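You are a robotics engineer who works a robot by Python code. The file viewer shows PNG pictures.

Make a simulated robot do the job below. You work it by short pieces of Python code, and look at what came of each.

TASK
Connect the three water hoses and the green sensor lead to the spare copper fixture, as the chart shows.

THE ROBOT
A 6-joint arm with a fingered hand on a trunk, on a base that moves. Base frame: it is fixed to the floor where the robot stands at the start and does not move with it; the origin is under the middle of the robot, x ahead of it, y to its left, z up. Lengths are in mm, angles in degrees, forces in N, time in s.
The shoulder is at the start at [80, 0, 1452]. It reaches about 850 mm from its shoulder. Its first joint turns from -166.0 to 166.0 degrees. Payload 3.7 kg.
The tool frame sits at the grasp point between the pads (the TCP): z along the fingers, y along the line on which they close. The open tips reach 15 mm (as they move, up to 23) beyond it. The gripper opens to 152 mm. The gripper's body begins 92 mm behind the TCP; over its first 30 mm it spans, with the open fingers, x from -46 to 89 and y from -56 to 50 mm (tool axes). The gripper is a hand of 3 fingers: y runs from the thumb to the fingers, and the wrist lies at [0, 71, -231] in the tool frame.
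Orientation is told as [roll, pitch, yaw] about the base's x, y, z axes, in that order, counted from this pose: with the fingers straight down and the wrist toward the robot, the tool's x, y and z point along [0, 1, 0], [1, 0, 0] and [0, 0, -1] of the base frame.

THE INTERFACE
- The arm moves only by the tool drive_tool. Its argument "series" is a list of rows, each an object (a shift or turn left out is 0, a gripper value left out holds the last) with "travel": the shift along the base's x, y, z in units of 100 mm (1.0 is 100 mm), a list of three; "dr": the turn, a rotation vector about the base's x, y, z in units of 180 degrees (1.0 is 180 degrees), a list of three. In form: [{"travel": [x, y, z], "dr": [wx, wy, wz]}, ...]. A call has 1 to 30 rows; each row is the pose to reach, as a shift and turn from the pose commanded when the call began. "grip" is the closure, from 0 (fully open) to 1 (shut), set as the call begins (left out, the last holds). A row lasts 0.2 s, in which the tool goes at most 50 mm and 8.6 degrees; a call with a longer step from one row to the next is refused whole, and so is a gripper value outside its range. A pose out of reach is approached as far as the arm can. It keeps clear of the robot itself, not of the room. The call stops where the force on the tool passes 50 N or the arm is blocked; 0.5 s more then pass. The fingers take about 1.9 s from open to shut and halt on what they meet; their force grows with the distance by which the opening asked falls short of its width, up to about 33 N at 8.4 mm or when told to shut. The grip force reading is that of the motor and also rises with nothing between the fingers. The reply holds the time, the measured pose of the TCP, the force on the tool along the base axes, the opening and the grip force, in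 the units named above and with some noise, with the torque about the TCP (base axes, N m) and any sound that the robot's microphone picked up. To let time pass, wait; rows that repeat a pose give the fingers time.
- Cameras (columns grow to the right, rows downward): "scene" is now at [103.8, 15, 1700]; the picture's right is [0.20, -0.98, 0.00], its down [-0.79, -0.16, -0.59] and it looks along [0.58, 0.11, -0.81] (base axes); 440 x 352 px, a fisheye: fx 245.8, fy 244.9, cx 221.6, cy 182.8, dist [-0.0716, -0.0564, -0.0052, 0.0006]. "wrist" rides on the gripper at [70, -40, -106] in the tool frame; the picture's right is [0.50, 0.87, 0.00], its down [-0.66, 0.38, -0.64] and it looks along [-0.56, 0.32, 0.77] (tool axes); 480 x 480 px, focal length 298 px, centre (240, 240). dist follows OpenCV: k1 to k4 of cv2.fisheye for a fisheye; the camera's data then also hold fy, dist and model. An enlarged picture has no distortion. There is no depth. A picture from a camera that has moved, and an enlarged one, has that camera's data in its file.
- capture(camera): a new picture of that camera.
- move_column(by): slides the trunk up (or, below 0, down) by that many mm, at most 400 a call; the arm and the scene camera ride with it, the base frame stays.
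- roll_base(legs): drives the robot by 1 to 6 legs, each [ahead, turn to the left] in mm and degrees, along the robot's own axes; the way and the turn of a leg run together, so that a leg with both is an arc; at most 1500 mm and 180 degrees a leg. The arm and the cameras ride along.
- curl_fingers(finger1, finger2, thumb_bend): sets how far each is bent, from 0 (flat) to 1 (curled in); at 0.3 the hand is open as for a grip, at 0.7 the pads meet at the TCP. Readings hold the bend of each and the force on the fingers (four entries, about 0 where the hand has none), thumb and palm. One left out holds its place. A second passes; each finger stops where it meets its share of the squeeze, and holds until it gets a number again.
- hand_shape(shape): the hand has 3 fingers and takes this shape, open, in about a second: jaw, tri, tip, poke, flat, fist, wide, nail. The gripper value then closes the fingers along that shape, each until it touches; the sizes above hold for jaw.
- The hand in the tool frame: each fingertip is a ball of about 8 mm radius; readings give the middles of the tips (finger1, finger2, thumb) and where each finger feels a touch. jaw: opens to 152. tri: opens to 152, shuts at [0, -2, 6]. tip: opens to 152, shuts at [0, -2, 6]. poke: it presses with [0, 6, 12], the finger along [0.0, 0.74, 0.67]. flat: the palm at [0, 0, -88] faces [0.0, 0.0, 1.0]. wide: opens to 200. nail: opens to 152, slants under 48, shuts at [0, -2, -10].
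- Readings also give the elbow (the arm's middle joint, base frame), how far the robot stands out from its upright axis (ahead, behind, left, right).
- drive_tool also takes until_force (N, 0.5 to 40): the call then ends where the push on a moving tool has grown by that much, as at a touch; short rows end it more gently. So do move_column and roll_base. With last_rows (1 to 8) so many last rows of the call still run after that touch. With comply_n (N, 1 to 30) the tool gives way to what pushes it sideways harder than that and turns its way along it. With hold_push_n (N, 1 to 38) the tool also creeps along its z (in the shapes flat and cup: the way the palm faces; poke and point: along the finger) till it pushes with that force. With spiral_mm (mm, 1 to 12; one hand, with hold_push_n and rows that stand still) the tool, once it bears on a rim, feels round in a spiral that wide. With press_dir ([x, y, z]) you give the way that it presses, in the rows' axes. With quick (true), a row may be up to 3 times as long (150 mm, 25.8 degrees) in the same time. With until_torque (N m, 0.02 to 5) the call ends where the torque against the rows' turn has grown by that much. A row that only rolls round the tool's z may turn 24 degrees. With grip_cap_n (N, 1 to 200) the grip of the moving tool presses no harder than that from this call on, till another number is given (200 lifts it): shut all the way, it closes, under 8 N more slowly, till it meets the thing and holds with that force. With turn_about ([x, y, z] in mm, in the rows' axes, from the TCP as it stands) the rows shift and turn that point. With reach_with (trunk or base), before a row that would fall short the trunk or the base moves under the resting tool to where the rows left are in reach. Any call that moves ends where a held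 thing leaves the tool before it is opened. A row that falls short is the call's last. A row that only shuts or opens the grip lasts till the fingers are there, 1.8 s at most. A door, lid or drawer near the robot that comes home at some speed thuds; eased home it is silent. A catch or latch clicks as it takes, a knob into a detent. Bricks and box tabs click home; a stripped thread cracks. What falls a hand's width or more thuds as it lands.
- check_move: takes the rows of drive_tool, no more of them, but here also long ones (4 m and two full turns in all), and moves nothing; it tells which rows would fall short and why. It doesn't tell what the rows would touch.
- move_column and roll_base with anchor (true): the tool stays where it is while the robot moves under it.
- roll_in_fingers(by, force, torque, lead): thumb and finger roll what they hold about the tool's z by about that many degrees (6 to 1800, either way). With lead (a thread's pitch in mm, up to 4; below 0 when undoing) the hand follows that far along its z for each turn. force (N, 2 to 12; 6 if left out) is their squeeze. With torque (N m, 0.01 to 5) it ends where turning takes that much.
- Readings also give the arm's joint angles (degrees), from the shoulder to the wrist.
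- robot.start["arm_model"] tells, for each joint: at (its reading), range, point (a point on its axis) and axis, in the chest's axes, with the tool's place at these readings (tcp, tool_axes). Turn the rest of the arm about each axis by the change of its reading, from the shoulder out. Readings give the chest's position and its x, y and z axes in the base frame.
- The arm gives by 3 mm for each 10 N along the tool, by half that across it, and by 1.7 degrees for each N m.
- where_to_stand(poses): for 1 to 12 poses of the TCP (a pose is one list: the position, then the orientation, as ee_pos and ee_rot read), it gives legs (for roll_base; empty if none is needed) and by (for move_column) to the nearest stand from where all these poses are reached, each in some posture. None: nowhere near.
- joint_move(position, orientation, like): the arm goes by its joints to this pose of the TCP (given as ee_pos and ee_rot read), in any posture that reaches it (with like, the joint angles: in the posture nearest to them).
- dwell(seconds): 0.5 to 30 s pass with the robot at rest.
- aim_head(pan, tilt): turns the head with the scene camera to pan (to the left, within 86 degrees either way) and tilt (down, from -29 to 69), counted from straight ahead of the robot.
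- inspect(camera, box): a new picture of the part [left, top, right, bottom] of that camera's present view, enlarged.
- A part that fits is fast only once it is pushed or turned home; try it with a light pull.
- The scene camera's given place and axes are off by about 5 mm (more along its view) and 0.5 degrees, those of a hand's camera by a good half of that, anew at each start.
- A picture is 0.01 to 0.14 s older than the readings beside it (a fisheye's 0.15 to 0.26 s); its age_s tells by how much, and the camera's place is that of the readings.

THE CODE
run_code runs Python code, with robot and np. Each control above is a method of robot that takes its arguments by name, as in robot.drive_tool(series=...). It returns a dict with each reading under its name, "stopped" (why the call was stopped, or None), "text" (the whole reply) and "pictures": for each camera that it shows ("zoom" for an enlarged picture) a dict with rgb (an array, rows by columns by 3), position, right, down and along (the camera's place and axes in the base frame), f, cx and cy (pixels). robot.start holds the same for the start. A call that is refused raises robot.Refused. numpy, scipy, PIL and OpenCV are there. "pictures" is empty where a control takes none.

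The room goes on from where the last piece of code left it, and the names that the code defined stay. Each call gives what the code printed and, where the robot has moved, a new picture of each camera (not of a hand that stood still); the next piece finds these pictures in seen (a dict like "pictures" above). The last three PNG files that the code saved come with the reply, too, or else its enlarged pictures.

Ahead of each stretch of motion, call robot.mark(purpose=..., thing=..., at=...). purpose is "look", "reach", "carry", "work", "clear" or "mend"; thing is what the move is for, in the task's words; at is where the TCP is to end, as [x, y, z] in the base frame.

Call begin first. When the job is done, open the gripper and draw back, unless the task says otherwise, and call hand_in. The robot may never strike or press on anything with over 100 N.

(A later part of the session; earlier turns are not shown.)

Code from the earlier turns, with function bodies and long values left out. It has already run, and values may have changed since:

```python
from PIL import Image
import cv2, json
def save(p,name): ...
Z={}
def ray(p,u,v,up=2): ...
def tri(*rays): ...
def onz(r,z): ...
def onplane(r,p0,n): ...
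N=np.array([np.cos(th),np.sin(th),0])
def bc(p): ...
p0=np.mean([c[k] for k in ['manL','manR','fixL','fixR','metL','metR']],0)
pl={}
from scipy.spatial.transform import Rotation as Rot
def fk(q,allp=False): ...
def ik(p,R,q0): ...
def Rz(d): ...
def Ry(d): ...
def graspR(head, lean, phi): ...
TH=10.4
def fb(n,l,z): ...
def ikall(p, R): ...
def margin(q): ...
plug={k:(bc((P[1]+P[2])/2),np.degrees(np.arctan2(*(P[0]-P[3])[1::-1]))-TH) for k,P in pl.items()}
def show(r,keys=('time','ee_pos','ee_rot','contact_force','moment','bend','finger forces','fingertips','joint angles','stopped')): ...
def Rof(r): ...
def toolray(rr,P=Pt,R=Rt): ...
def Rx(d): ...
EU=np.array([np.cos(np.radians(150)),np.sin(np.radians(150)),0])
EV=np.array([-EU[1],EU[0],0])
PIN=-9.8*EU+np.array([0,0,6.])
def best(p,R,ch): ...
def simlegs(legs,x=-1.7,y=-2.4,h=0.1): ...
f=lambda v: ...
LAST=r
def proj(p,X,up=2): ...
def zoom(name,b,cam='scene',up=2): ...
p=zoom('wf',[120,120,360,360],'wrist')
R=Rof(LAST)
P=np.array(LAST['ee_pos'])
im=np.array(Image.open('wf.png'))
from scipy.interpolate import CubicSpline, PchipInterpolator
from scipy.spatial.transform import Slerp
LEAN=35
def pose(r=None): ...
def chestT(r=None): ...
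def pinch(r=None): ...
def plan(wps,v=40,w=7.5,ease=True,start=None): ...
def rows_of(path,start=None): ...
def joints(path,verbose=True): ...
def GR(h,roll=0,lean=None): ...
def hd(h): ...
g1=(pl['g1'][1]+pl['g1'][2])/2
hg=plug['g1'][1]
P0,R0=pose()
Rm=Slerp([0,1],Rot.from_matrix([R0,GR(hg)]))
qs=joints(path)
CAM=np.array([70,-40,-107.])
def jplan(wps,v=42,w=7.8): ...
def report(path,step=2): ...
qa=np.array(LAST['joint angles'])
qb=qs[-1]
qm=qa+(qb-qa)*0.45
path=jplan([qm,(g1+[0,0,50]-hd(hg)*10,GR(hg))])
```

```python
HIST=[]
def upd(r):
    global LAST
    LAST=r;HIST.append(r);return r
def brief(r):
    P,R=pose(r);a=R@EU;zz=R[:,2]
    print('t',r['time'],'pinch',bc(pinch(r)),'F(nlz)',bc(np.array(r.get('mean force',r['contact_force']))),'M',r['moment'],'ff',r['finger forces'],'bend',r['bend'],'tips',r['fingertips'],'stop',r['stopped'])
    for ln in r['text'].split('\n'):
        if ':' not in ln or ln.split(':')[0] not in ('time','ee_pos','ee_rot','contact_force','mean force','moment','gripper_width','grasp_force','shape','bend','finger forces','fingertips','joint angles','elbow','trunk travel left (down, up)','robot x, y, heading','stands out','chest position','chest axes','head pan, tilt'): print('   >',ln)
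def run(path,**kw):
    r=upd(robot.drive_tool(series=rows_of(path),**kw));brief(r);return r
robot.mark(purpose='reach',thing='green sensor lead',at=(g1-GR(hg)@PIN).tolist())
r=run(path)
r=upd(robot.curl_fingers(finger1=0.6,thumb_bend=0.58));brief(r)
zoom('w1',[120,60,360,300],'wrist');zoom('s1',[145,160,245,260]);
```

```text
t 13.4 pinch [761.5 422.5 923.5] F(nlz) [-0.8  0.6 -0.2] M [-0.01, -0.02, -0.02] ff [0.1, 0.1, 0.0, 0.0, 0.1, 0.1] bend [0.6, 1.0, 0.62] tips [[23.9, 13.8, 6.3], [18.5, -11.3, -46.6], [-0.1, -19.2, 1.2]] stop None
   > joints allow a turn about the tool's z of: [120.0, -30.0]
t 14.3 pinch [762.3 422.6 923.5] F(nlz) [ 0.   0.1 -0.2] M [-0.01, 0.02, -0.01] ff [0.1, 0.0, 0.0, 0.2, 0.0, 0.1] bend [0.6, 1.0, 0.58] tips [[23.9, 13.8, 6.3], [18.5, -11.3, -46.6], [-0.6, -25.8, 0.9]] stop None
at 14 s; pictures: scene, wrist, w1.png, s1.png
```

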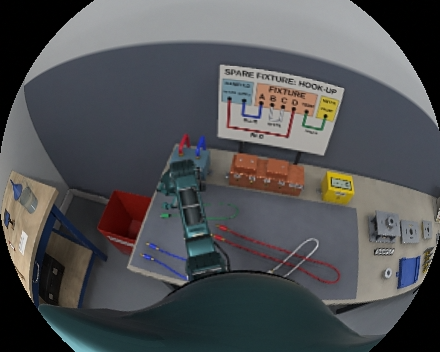

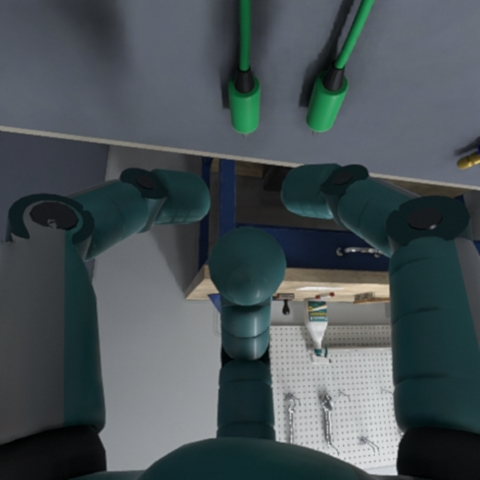

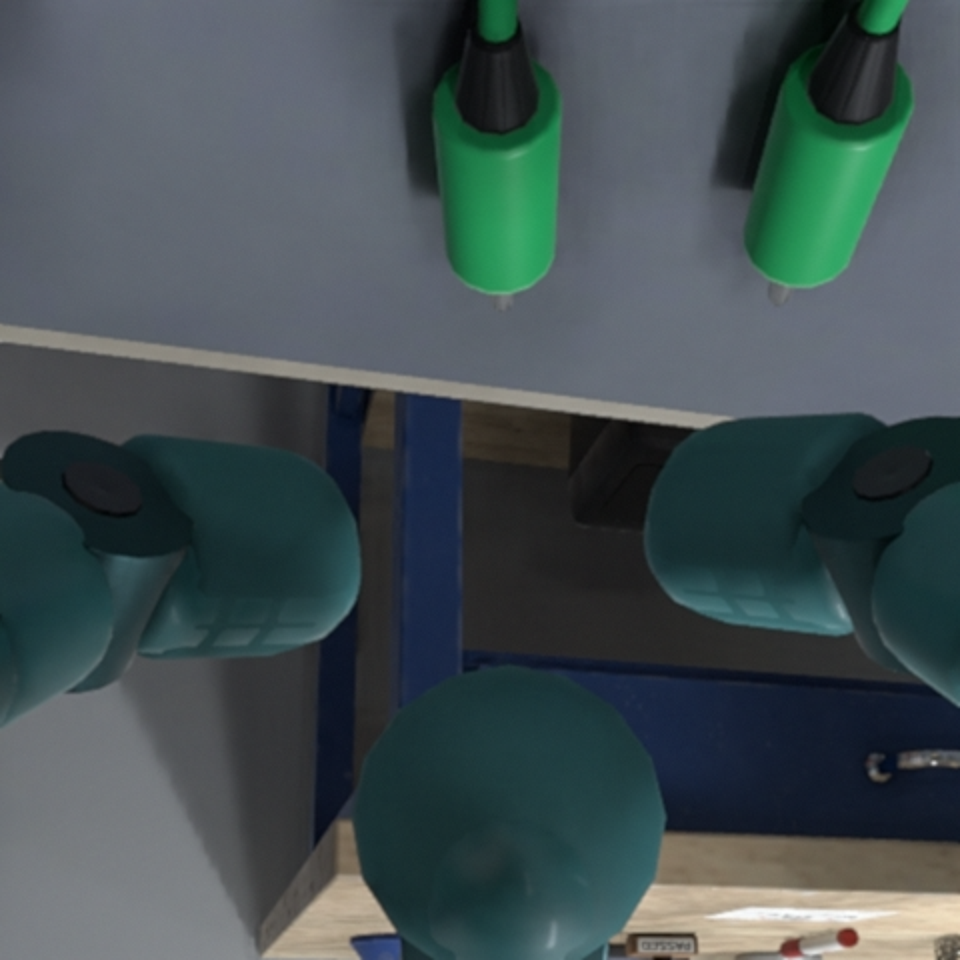

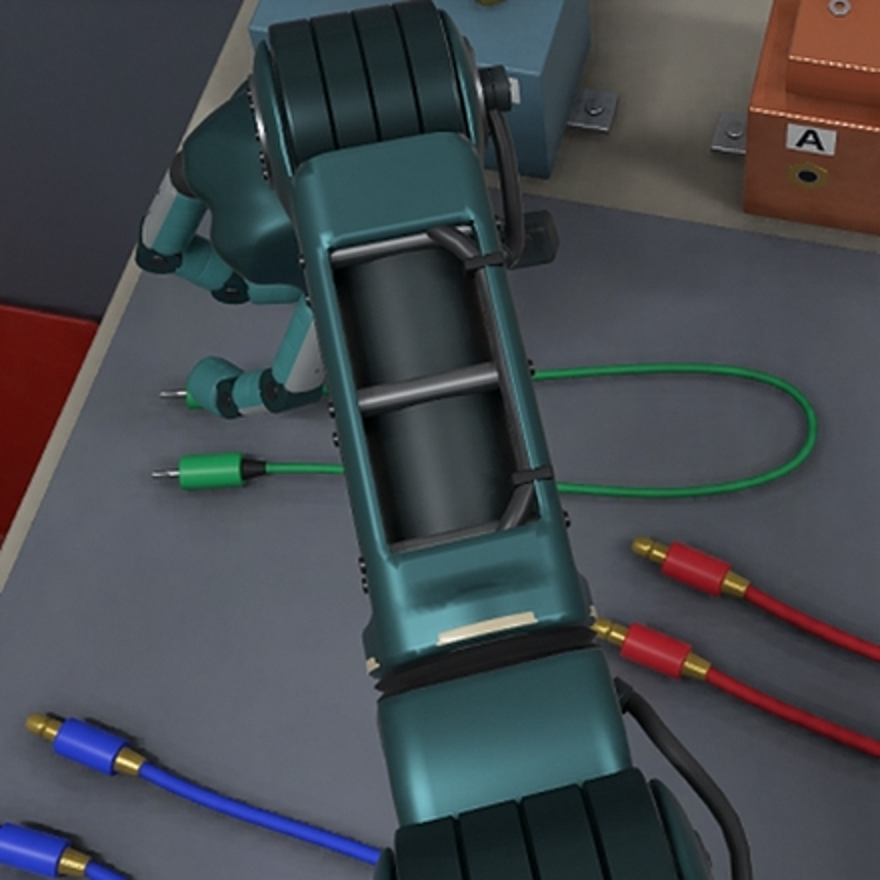

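```python
P,R=pose()
for nm,(u,v),off in [('knuckle',(158,262),9),('dist',(232,293),9)]:
    o,d=toolray(ray('s1',u,v),P,R);sg=np.sign(o@EV)
    x=onplane((o,d),EV*sg*off,EV);uu=x@EU+9.8;zz=x[2]-6
    th_=np.radians(LEAN);print(nm,'u,z',x@EU,x[2],'fwd,up',uu*np.cos(th_)+zz*np.sin(th_),uu*np.sin(th_)-zz*np.cos(th_))
# hand camera calibration from the finger symmetry plane
pw=Z['w1'];print(R.T@(pw['position']-P))
for nm,(u,v) in [('f2 tip',(511,820)),('gap',(502,540))]:
    o,d=toolray(ray('w1',u,v),P,R);print(nm,o@EV,[(t,round((o+d*t)@EV,1)) for t in (85,135)])
for nm,(u,v) in [('f2 base',(489,850)),('f2 tip open',(487,670))]:
    o,d=toolray(ray('wall',u,v));print(nm,o@EV,[(t,round((o+d*t)@EV,1)) for t in (130,200)])
for nm,a,b in [('g1 tip',('w1',504,304),('s2',55,715)),('g2 tip',('w1',778,298),('s2',47,797)),('g1 tail',('w1',496,22),('s2',168,709)),('g2 tail',('w1',880,14),('s2',163,790))]:
    x,e=tri(ray(*a),ray(*b));print(nm,bc(x),np.round(e,1),bc(onz(ray(*a),873)),bc(onz(ray(*b),873)))
print('dia',128/2/pw['f']*proj(pw,fb(762,421,873))[1])
```

```text
knuckle u,z 37.28464036543454 -42.66874034539967 fwd,up 10.654236760948965 66.87373837458082
dist u,z 3.5542542553504752 -37.87802153132327 fwd,up -14.22823455084556 43.602456602649575
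[  67.6  -39.5 -106. ]
f2 tip 0.38659832797511523 [(85, np.float64(-2.0)), (135, np.float64(-3.4))]
gap 0.38659832797511523 [(85, np.float64(-1.3)), (135, np.float64(-2.3))]
f2 base -0.5822634121554455 [(130, np.float64(-2.1)), (200, np.float64(-2.9))]
f2 tip open -0.5822634121554455 [(130, np.float64(-1.9)), (200, np.float64(-2.7))]
g1 tip [753.1 456.1 872.5] [2.8 2.8] [752.1 451.7 873. ] [755.4 458.1 873. ]
g2 tip [714.7 444.7 873.2] [2.8 2.8] [714.2 441.1 873. ] [716.9 447.3 873. ]
g1 tail [766.3 408.8 871.9] [3.2 3.2] [765.3 404.  873. ] [768.3 411.2 873. ]
g2 tail [727.7 396.9 874. ] [3.3 3.3] [726.7 393.7 873. ] [730.1 400.5 873. ]
dia [15.2]
at 14 s; pictures: none, as the robot has not moved
```

```python
ps=[]
for i in range(8):
    r=robot.capture(camera='wrist');p=r['pictures']['wrist'];ps.append(np.r_[p['position'],np.array(p['along'])*1000,np.array(p['right'])*1000])
print(list(r.keys()));print(np.array(ps));print(pose()[0]+pose()[1]@CAM)
for h in HIST: print(h['ee_pos'],h['ee_rot'],h['joint angles'],h['chest position'],h['robot x, y, heading'])
```

```text
['stopped', 'text', 'taken', 'pictures']
[[ 722.2  443.3  976.1 -390.   883.4 -259.9 -914.7 -404.1   -0.9]
 [ 722.2  443.3  976.1 -390.   883.4 -259.9 -914.7 -404.1   -0.9]
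 [ 722.2  443.3  976.1 -390.   883.4 -259.9 -914.7 -404.1   -0.9]
 [ 722.2  443.3  976.1 -390.   883.4 -259.9 -914.7 -404.1   -0.9]
 [ 722.2  443.3  976.1 -390.   883.4 -259.9 -914.7 -404.1   -0.9]
 [ 722.2  443.3  976.1 -390.   883.4 -259.9 -914.7 -404.1   -0.9]
 [ 722.2  443.3  976.1 -390.   883.4 -259.9 -914.7 -404.1   -0.9]
 [ 722.2  443.3  976.1 -390.   883.4 -259.9 -914.7 -404.1   -0.9]]
[722.5 440.7 975.6]
[670.9, 557.2, 934.0] [-31.1, -16.7, 178.4] [-25.5, 23.9, 0.0, 83.9, 2.9, -72.2, -126.7] [231.7, 168.0, 1394.4] [232.8, 169.3, 11.1]
[671.7, 557.5, 934.0] [-31.1, -16.7, 178.3] [-25.5, 24.0, 0.0, 83.8, 2.8, -72.2, -126.5] [231.8, 168.2, 1394.4] [232.8, 169.3, 11.1]
at 14 s; pictures: none, as the robot has not moved
```

```python
def setgrasp(thumb,f1):
    global PIN,BC
    thumb=np.array(thumb,float);f1=np.array(f1,float)
    ev=(thumb-f1)/np.linalg.norm(thumb-f1);eu=EU-ev*(EU@ev);eu/=np.linalg.norm(eu);ez=np.cross(eu,ev)
    BC=np.c_[eu,ev,ez]@np.c_[EU,EV,[0,0,1]].T
    PIN=(thumb+f1)/2
setgrasp([-0.3,-18.2,1.1],[15.8,9.1,6.3])
def GR(h,roll=0,lean=None,pitch=0): return Rz(TH+h)@Ry(-pitch)@Rx(roll)@graspR(0,LEAN if lean is None else lean,150)@BC.T
CMD=(np.mean([h['ee_pos'] for h in HIST[-2:]],0),Rof(LAST))
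def meas(r=None):
    r=r or LAST
    return np.array(r['ee_pos'],float),Rof(r)
def pose(r=None):
    return CMD if r is None else meas(r)
def run(path,blend=0.3,**kw):
    global CMD
    r=upd(robot.drive_tool(series=rows_of(path),**kw))
    Pm,Rm=meas(r);Pc,Rc=path[-1]
    if r['stopped'] or kw.get('hold_push_n') or kw.get('comply_n') or np.linalg.norm(Pm-Pc)>6: CMD=(Pm,Rm)
    else: CMD=(Pc+(Pm-Pc)*blend,Rot.from_rotvec(Rot.from_matrix(Rm@Rc.T).as_rotvec()*blend).as_matrix()@Rc)
    brief(r);print('   off cmd',bc(Pm-Pc),np.degrees(Rot.from_matrix(Rm@Rc.T).as_rotvec()).round(1));return r
CAMR=np.array([Rof(robot.start).T@robot.start['pictures']['wrist'][k] for k in ('right','down','along')])
print(np.round(CAMR*1000))
CAMP=np.array([69.5,-39.7,-106.5])+2*EV
def wz(name,b,P=None,R=None):
    p=zoom(name,b,'wrist')
    if P is None: P,R=CMD
    p['given']=p['position'];p['position']=P+R@CAMP;p['tool']=(P,R)
    return p
Z['w1']['position']=CMD[0]+CMD[1]@CAMP
hg=105
tg=fb(761.3,427,873)
robot.mark(purpose='reach',thing='green sensor lead',at=(tg-GR(hg)@PIN).tolist())
path=plan([(tg+[0,0,16],GR(hg))],v=15,w=4);joints(path)
r=run(path)
wz('w2',[170,100,330,260]);zoom('s1',[150,185,200,235]);
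```

```text
[[ 498.  867.   -3.]
 [-664.  380. -644.]
 [-557.  323.  765.]]
rows 5 min margin 37.3 max step [0. 2. 0. 6. 2. 1. 2.] end [ -24.   31.    0.   64.    9.  -68. -135.]
t 15.8 pinch [759.4 427.5 889.9] F(nlz) [ 0.7 -0.7 -0.1] M [0.03, -0.01, 0.0] ff [0.0, 0.1, 0.0, 0.0, 0.1, 0.0] bend [0.6, 1.0, 0.58] tips [[23.9, 13.8, 6.3], [18.5, -11.3, -46.6], [-0.6, -25.8, 0.9]] stop None
   > joints allow a turn about the tool's z of: [60.0, -30.0]
   off cmd [-1.9  0.4  0.9] [0.2 0.2 0.3]
at 16 s; pictures: scene, wrist, w2.png, s1.png
```

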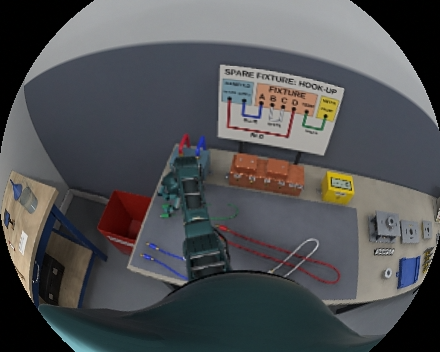

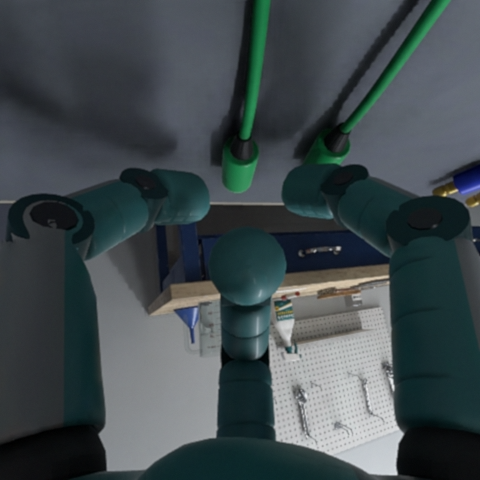

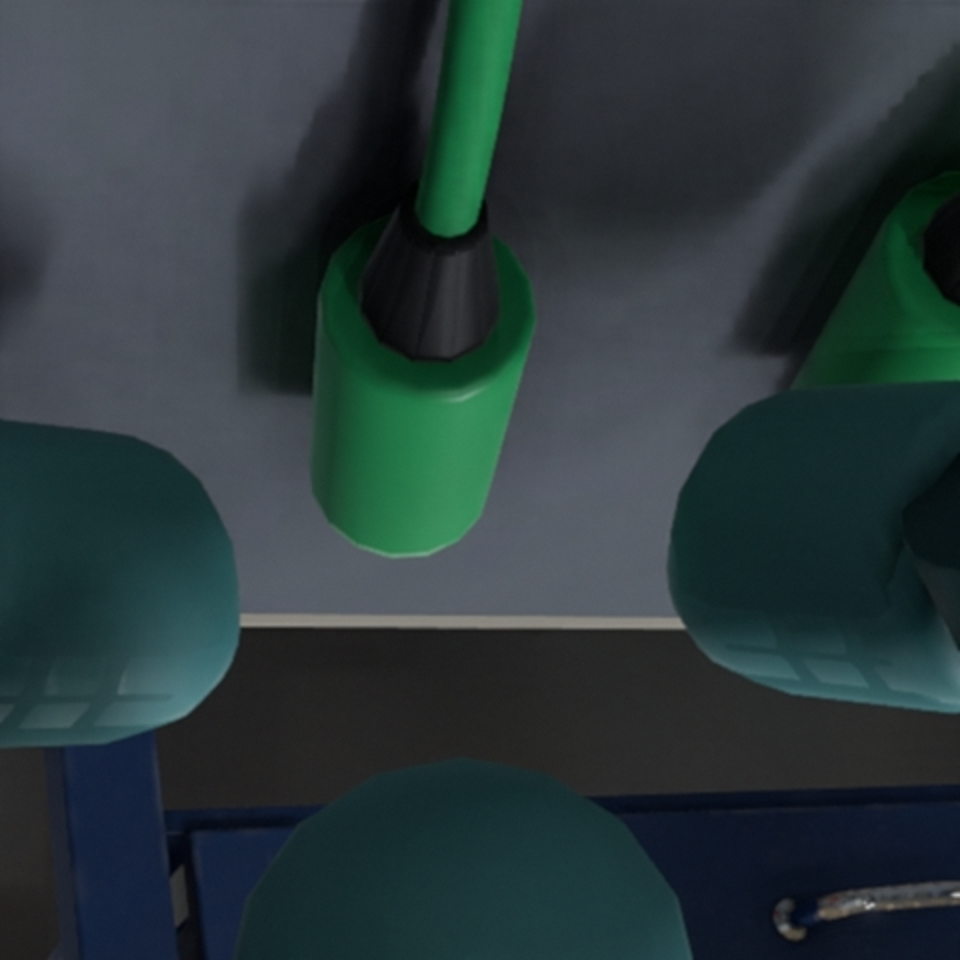

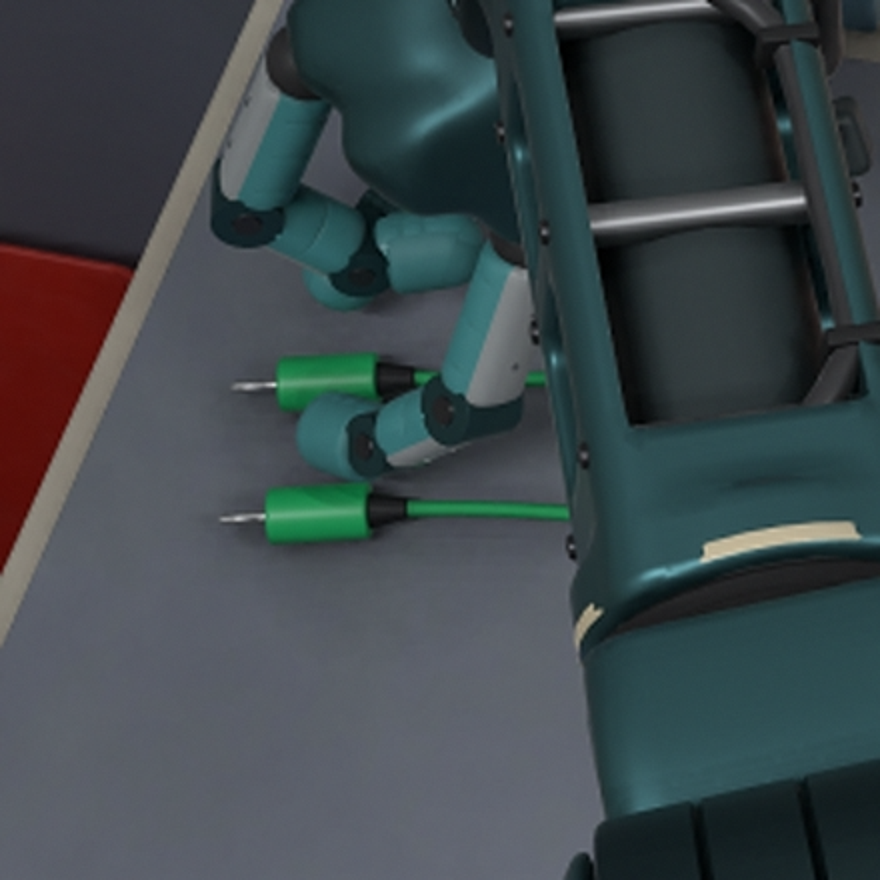

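```python
for nm,a,b in [('rear',('w1',497,105),('w2',428,305)),('front',('w1',501,250),('w2',400,475)),('tail',('w1',496,27),('w2',452,212))]:
    x,e=tri(ray(*a),ray(*b));print(nm,bc(x),np.round(e,1),bc(onz(ray(*a),872)),bc(onz(ray(*b),872)), 'depth',proj('w1',x)[1],proj('w2',x)[1])
print(128/2/Z['w1']['f'],217/2/Z['w2']['f'],1/(128/2/Z['w1']['f'])*15,1/(217/2/Z['w2']['f'])*15,1/(180/2/Z['w2']['f'])*15)
print(bc(Z['w2']['given']),bc(Z['w2']['position']))
P,R=CMD
for t in LAST['fingertips']: X=P+R@np.array(t);print(bc(X),proj('s1',X)[0])
print([bc(onz(ray('s1',u,v),872)) for u,v in [(232,387),(279,384),(378,380),(415,378),(328,354),(328,410)]])
```

```text
rear [763.9 413.6 872.9] [0.4 0.4] [763.4 414.1 872. ] [763.4 415.5 872. ] depth [135.7] [120.7]
front [756.9 438.7 872.6] [0.3 0.3] [756.6 439.1 872. ] [756.5 440.4 872. ] depth [160.9] [145.9]
tail [766.8 402.2 873.8] [0.3 0.3] [766.2 403.6 872. ] [765.6 405.  872. ] depth [124.1] [109.2]
0.10743662917575961 0.1214189794091316 139.6171875 123.53917050691243 148.93333333333334
[810.3 316.1 938.2] [810.3 315.5 937.1]
[738.6 416.5 887.7] [[348.5 435.7]]
[779.1 391.8 922.5] [[466.8 253.1]]
[783.3 430.7 886.5] [[354.8 287. ]]
[array([754.3, 458.1, 872. ]), array([757.8, 446. , 872. ]), array([764.5, 420.2, 872. ]), array([767.1, 410.6, 872. ]), array([769.4, 436.2, 872. ]), array([752.8, 430.3, 872. ])]
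at 16 s; pictures: none, as the robot has not moved
```

```python
def curl(**kw):
    r=upd(robot.curl_fingers(**kw));brief(r);return r
r=curl(finger1=0.622,thumb_bend=0.6)
hg=105.5
tg=fb(760.8,424.8,872.7)
path=plan([(tg+[0,0,5],GR(hg)),(tg+[0,0,-2],GR(hg))],v=4,w=4,ease=False)
r=run(path,until_force=2.5)
wz('w3',[170,120,330,280]);zoom('s1',[150,185,200,235]);
```

```text
t 16.7 pinch [759.6 427.7 889.6] F(nlz) [-0.2  0.3  0.2] M [0.01, 0.04, -0.01] ff [0.0, 0.0, 0.0, 0.0, 0.0, 0.0] bend [0.62, 1.0, 0.61] tips [[20.3, 12.1, 5.8], [18.5, -11.3, -46.6], [0.0, -20.0, 0.2]] stop None
t 18.5 pinch [761.4 425.6 873.7] F(nlz) [ 0.5 -0.5  2.5] M [-0.05, -0.01, -0.01] ff [2.4, 0.0, 0.1, 0.0, 0.0, 0.0] bend [0.62, 1.0, 0.61] tips [[19.7, 12.7, 6.7], [18.5, -11.3, -46.6], [0.0, -20.0, 0.2]] stop stopped in row 5: the force on the tool changed by as much as was asked; the commanded pose now lies on the row's line, as far along as the tool got
   > touch: [[20.9, 6.5, 16.1], -, -]
   > joints allow a turn about the tool's z of: [50.0, -20.0]
   > stopped in row 5: the force on the tool changed by as much as was asked; the commanded pose now lies on the row's line, as far along as the tool got
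   off cmd [0.6 0.8 2.9] [-0.2 -0.2  0.2]
at 19 s; pictures: scene, wrist, w3.png, s1.png
```

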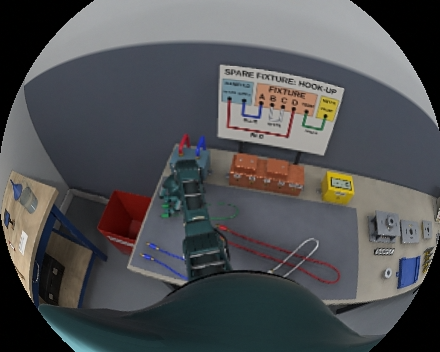

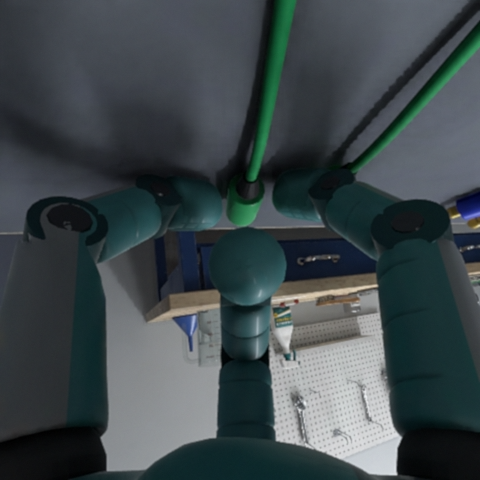

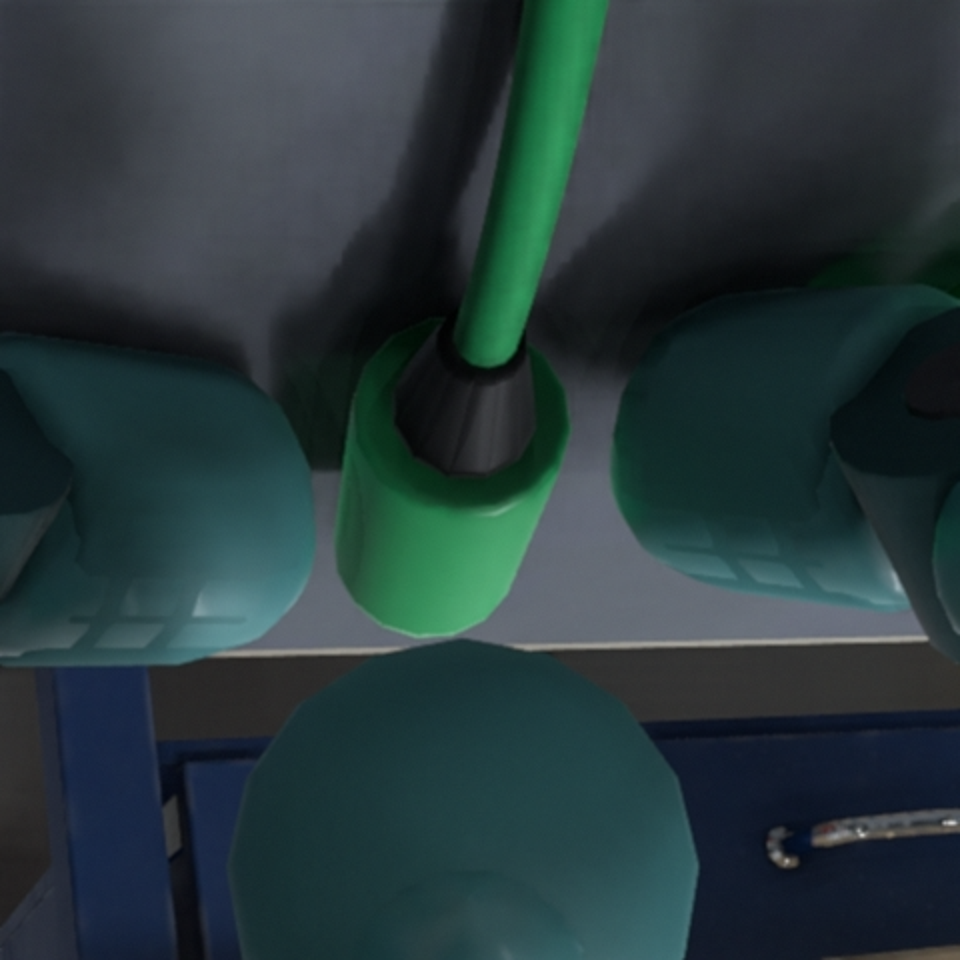

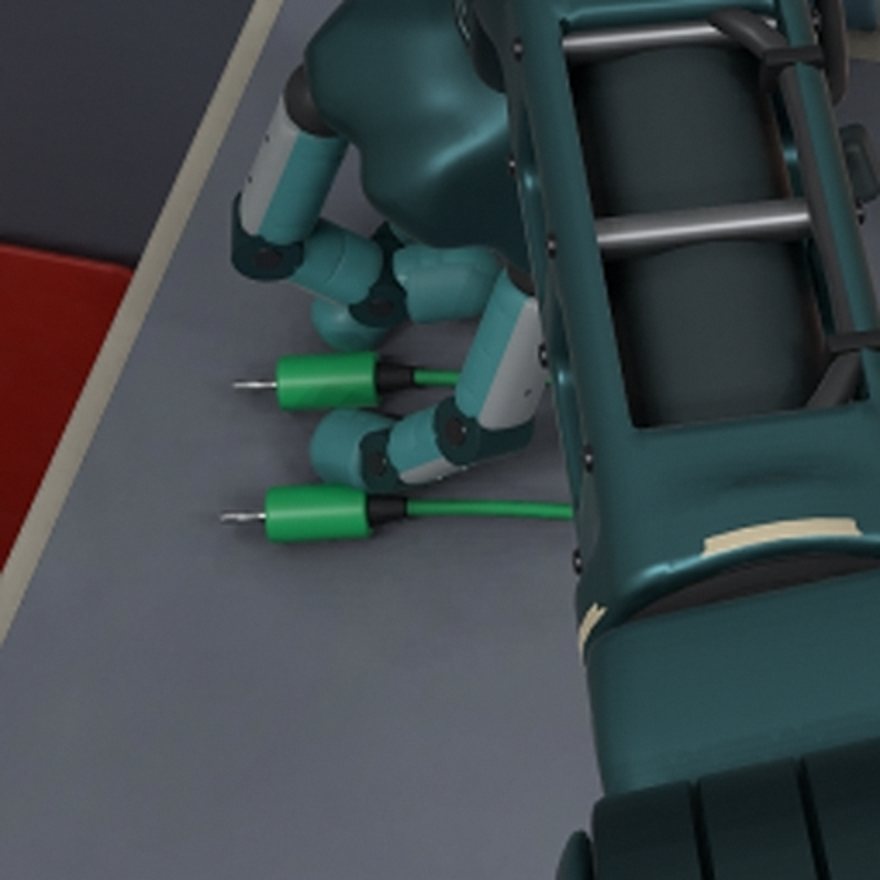

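```python
r=curl(finger1=0.7,thumb_bend=0.7)
print(r['grasp_force'],r['gripper_width'])
wz('w3',[170,120,330,280]);zoom('s1',[150,185,200,235]);
```

```text
t 19.8 pinch [762.9 424.6 875.1] F(nlz) [ 0.9 -0.2  5.7] M [0.01, 0.07, 0.01] ff [3.1, 0.0, 0.1, 0.0, 0.0, 0.0] bend [0.63, 1.0, 0.79] tips [[16.8, 9.9, 8.9], [18.5, -11.3, -46.6], [0.1, 4.7, -3.5]] stop None
   > touch: [[19.2, 4.7, 19.2], -, -]
1.3 6.4
at 21 s; pictures: scene, wrist, w3.png, s1.png
```

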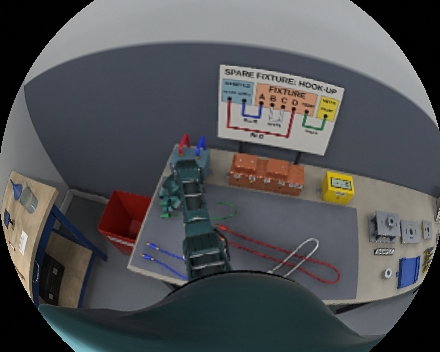

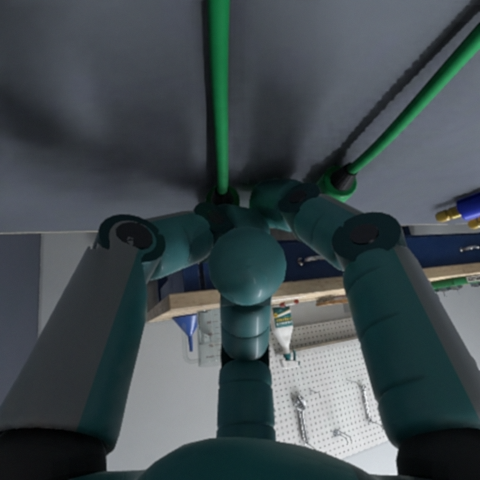

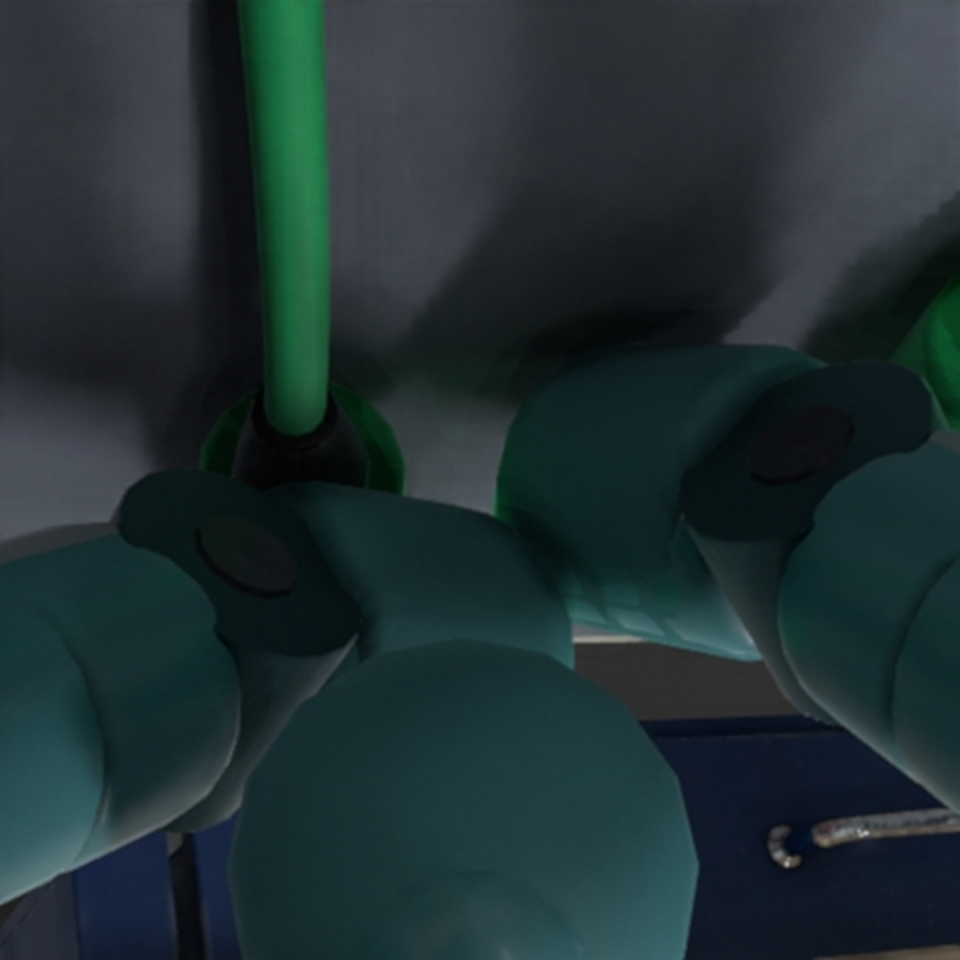

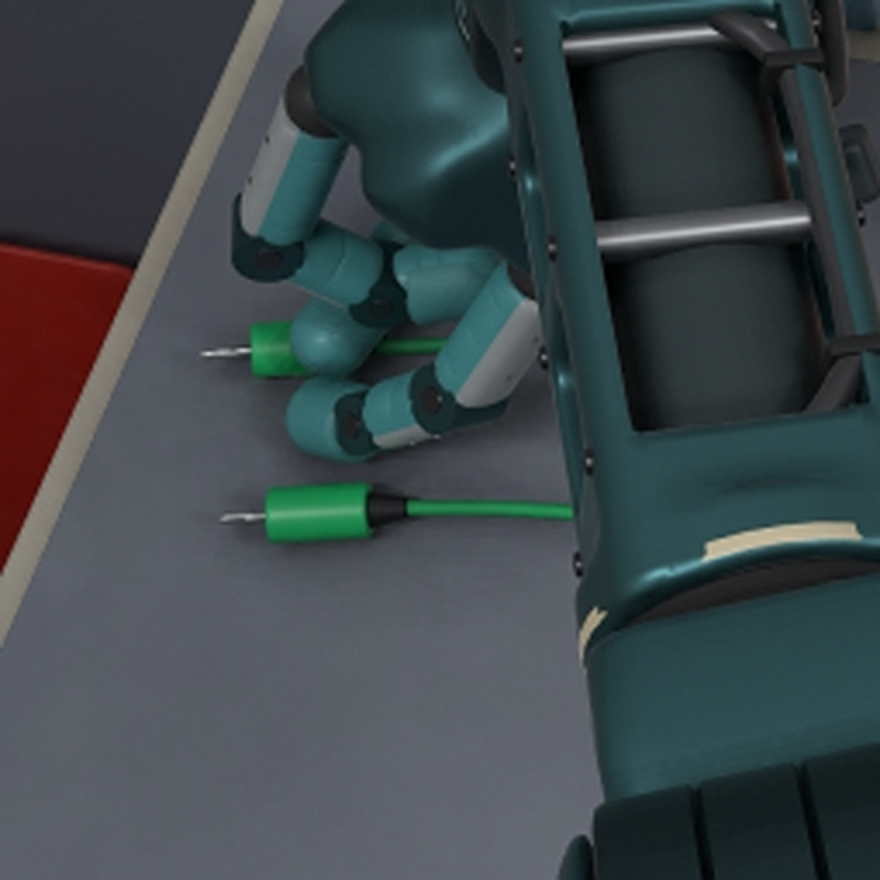

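```python
for h in HIST[-2:]:
    P,R=meas(h);print([bc(P+R@np.array(t)) for t in h['fingertips']],bc(P+R@np.array(h['touch'][0])) if 'touch' in h else None,'up in tool',np.round(R[2]*100))
robot.mark(purpose='mend',thing='green sensor lead',at=(CMD[0]+[0,0,18]).tolist())
r=run(plan([(pinch()+[0,0,18],CMD[1])],v=12))
r=curl(finger1=0.6,thumb_bend=0.61)
wz('w2',[160,100,320,260]);zoom('s1',[150,185,200,235]);
```

```text
[array([741.5, 418.4, 873.1]), array([780.1, 390.6, 907.1]), array([778.7, 429.1, 873.6])] [743.9 421.5 862.5] up in tool [-43.  40. -81.]
[array([745.6, 420.7, 872.9]), array([781.7, 389.7, 908.5]), array([758.8, 428.5, 887.9])] [746.5 423.3 861.4] up in tool [-42.  41. -81.]
t 22.3 pinch [762.2 425.3 890.6] F(nlz) [-1.  -0.7  0.2] M [-0.03, -0.02, 0.01] ff [0.1, 0.0, 0.0, 0.1, 0.0, 0.0] bend [0.67, 1.0, 0.73] tips [[9.5, 6.3, 9.0], [18.5, -11.3, -46.6], [0.8, -2.1, 0.4]] stop None
   > joints allow a turn about the tool's z of: [60.0, -30.0]
   off cmd [ 0.8 -0.3 -1.1] [ 0.1  0.  -0. ]
t 23.1 pinch [761.9 425.1 890.5] F(nlz) [ 0.1 -0.2  0.2] M [-0.01, 0.01, -0.02] ff [0.0, 0.1, 0.1, 0.1, 0.0, 0.0] bend [0.6, 1.0, 0.63] tips [[22.5, 14.1, 6.4], [18.5, -11.3, -46.6], [-0.7, -18.8, 0.9]] stop None
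at 23 s; pictures: scene, wrist, w2.png, s1.png
```

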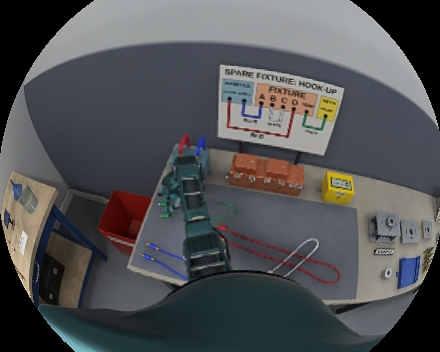

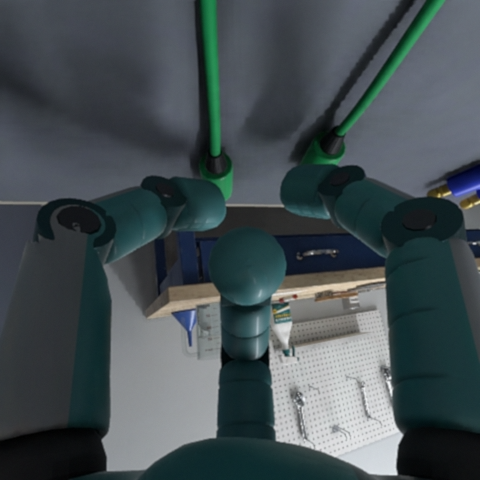

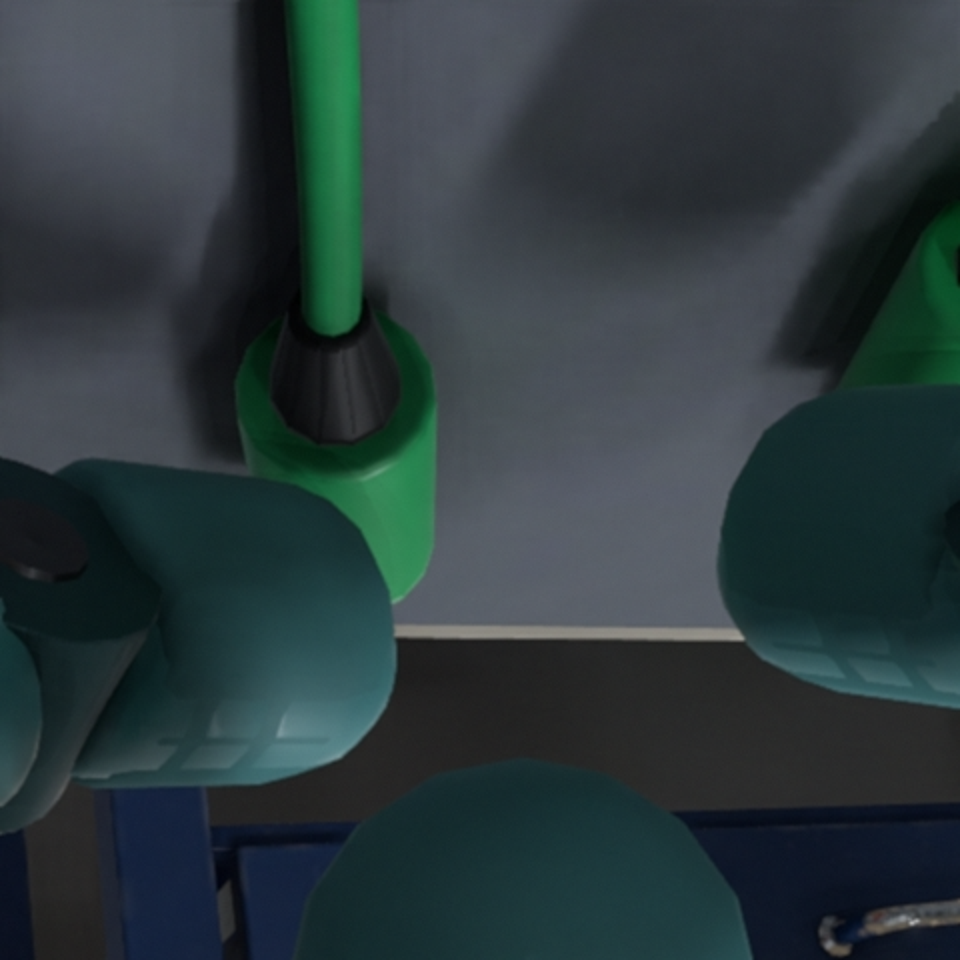

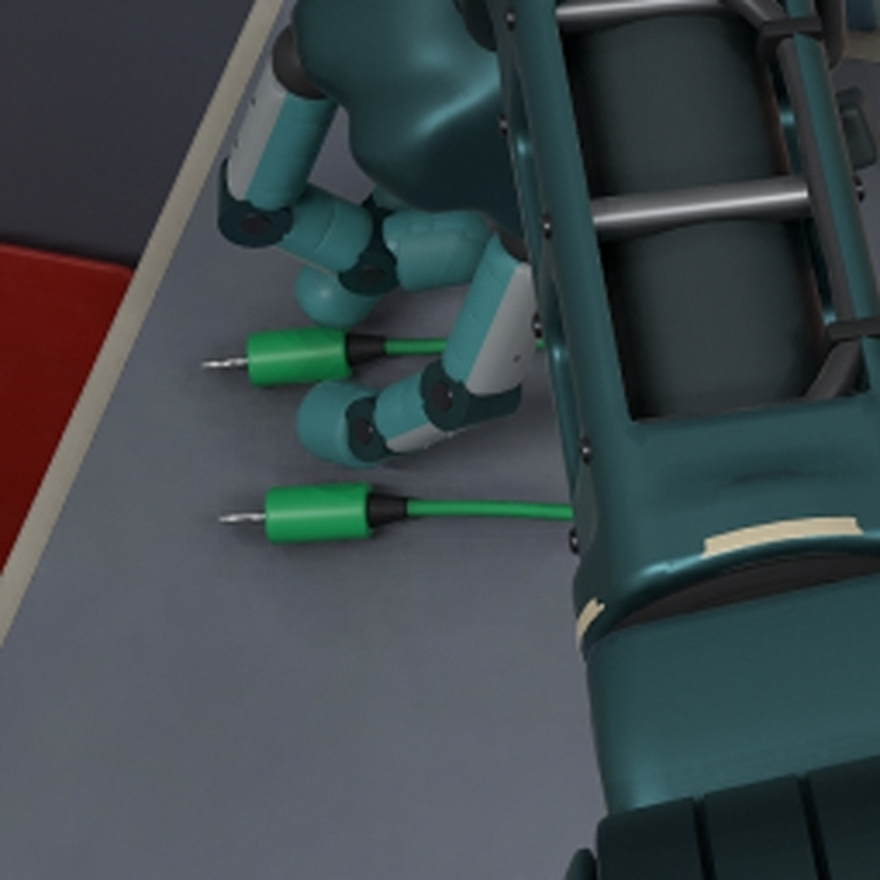

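```python
o,d=ray('w2',337,392);print('rear',bc(o+d*129.7/(d@Z['w2']['along'])),bc(onz((o,d),872.7)))
print('tail',bc(onz(ray('w2',331,314),873.3)))
sb=np.array([763.9,413.6,0])-np.array([764.5,420.2,0])
print([bc(onz(ray('s1',u,v),872))+sb for u,v in [(203,366),(249,361),(347,352),(385,349)]])
LEAN=32
setgrasp([-0.4,-18.8,0.9],[15.1,8.8,8.0])
R=GR(0)
for t in ([-0.4,-18.8,0.9],[15.1,8.8,8.0],[15.1,8.8,6.3],[22.8,13.8,6.4],[32.3,-18.6,-42.7],CAMP): print(bc(R@(np.array(t)-PIN)))
print('knuckle',bc(R@(37.3*EU+[0,0,-42.7]-PIN)))
```

```text
rear [772.3 424.8 874.6] [771.1 428.  872.7]
tail [774.8 416.9 873.3]
[array([758.3, 461.6, 872. ]), array([762.4, 449.9, 872. ]), array([770.6, 424.8, 872. ]), array([773.6, 415. , 872. ])]
[ -0.  -16.2  -0. ]
[ 0.  16.2  0. ]
[-0.9 15.8  1.4]
[-5.4 23.8  0.6]
[-48.5 -10.   24.2]
[-117.4  -26.1   54.1]
knuckle [14.8 -9.1 63.7]
at 23 s; pictures: none, as the robot has not moved
```

```python
hg=108.3
tg=fb(769.3,436.5,872.7)
r=run(plan([(tg+[0,0,13],GR(hg)),(tg+[0,0,4],GR(hg)),(tg+[0,0,-3],GR(hg))],v=3.5,w=3,ease=False),until_force=2)
wz('w3',[170,120,330,280]);zoom('s1',[150,185,200,235]);
```

```text
t 25.6 pinch [770.  435.7 873.8] F(nlz) [-0.1  0.3  0. ] M [-0.01, 0.0, 0.0] ff [0.2, 0.1, 0.1, 0.1, 0.0, 0.0] bend [0.6, 1.0, 0.63] tips [[24.4, 14.4, 5.8], [18.5, -11.3, -46.6], [-0.7, -18.8, 0.9]] stop stopped in row 9: the force on the tool changed by as much as was asked; the commanded pose now lies on the row's line, as far along as the tool got
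   > touch: [[24.8, 9.1, 15.5], -, -]
   > joints allow a turn about the tool's z of: [30.0, -20.0]
   > stopped in row 9: the force on the tool changed by as much as was asked; the commanded pose now lies on the row's line, as far along as the tool got
   off cmd [ 0.8 -0.9  4.1] [ 0.3  0.3 -0. ]
at 26 s; pictures: scene, wrist, w3.png, s1.png
```

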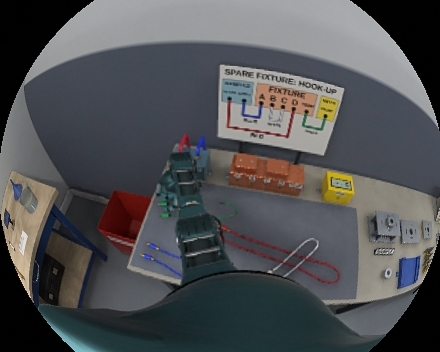

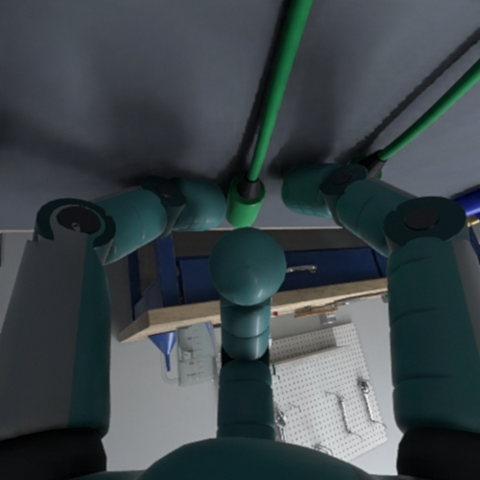

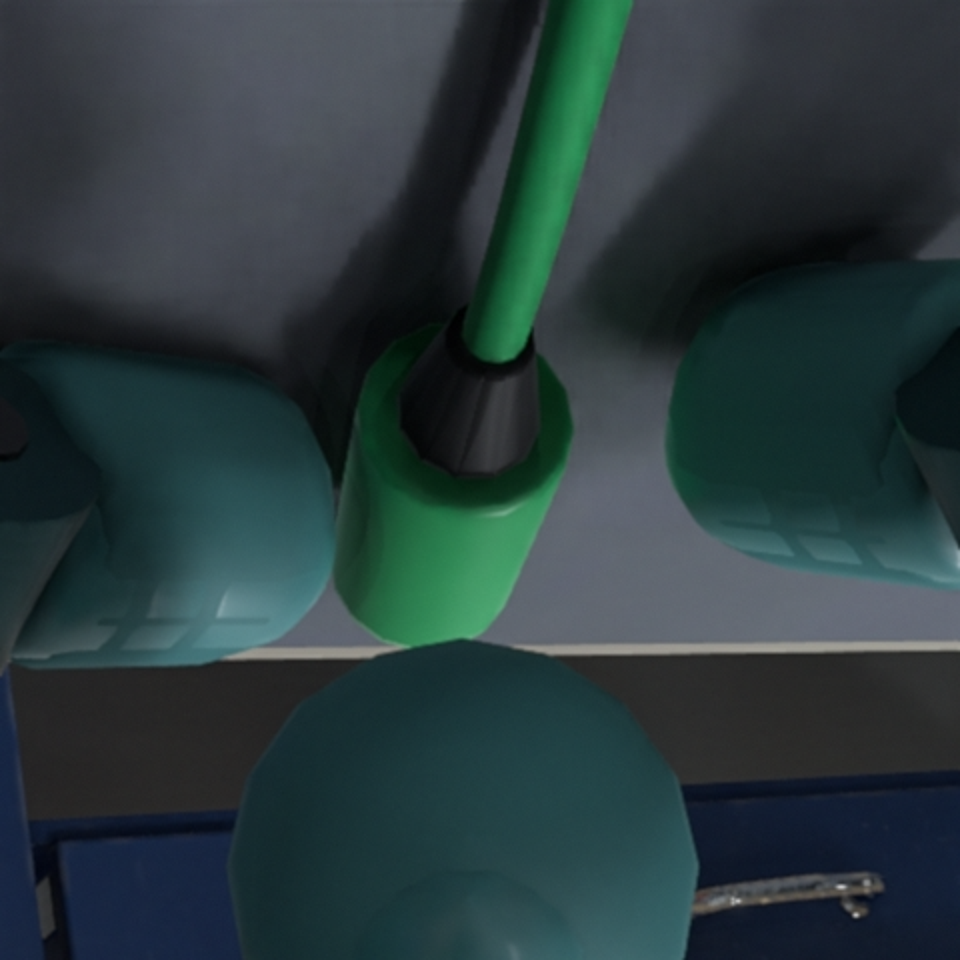

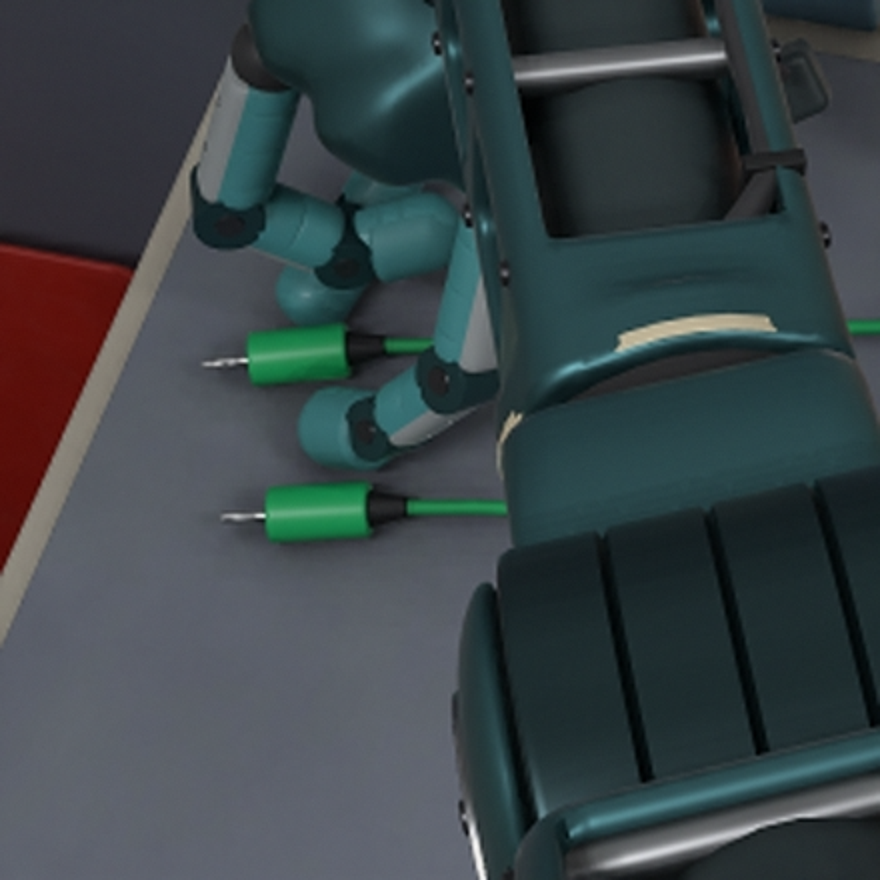

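```python
r=curl(finger1=0.68)
print(r['grasp_force'],r['gripper_width'])
wz('w3',[170,120,330,280]);zoom('s1',[150,185,200,235]);
```

```text
t 26.9 pinch [769.9 435.6 873.4] F(nlz) [ 0.  -0.2  0.7] M [0.02, 0.03, -0.04] ff [0.8, 0.0, 0.0, 0.1, 0.8, 0.0] bend [0.68, 1.0, 0.6] tips [[11.6, 5.8, 5.0], [18.5, -11.3, -46.6], [0.8, -19.5, -3.2]] stop None
   > touch: [[7.9, -1.3, 3.9], -, [3.1, -13.7, -0.3]]
0.6 13.7
at 27 s; pictures: scene, wrist, w3.png, s1.png
```

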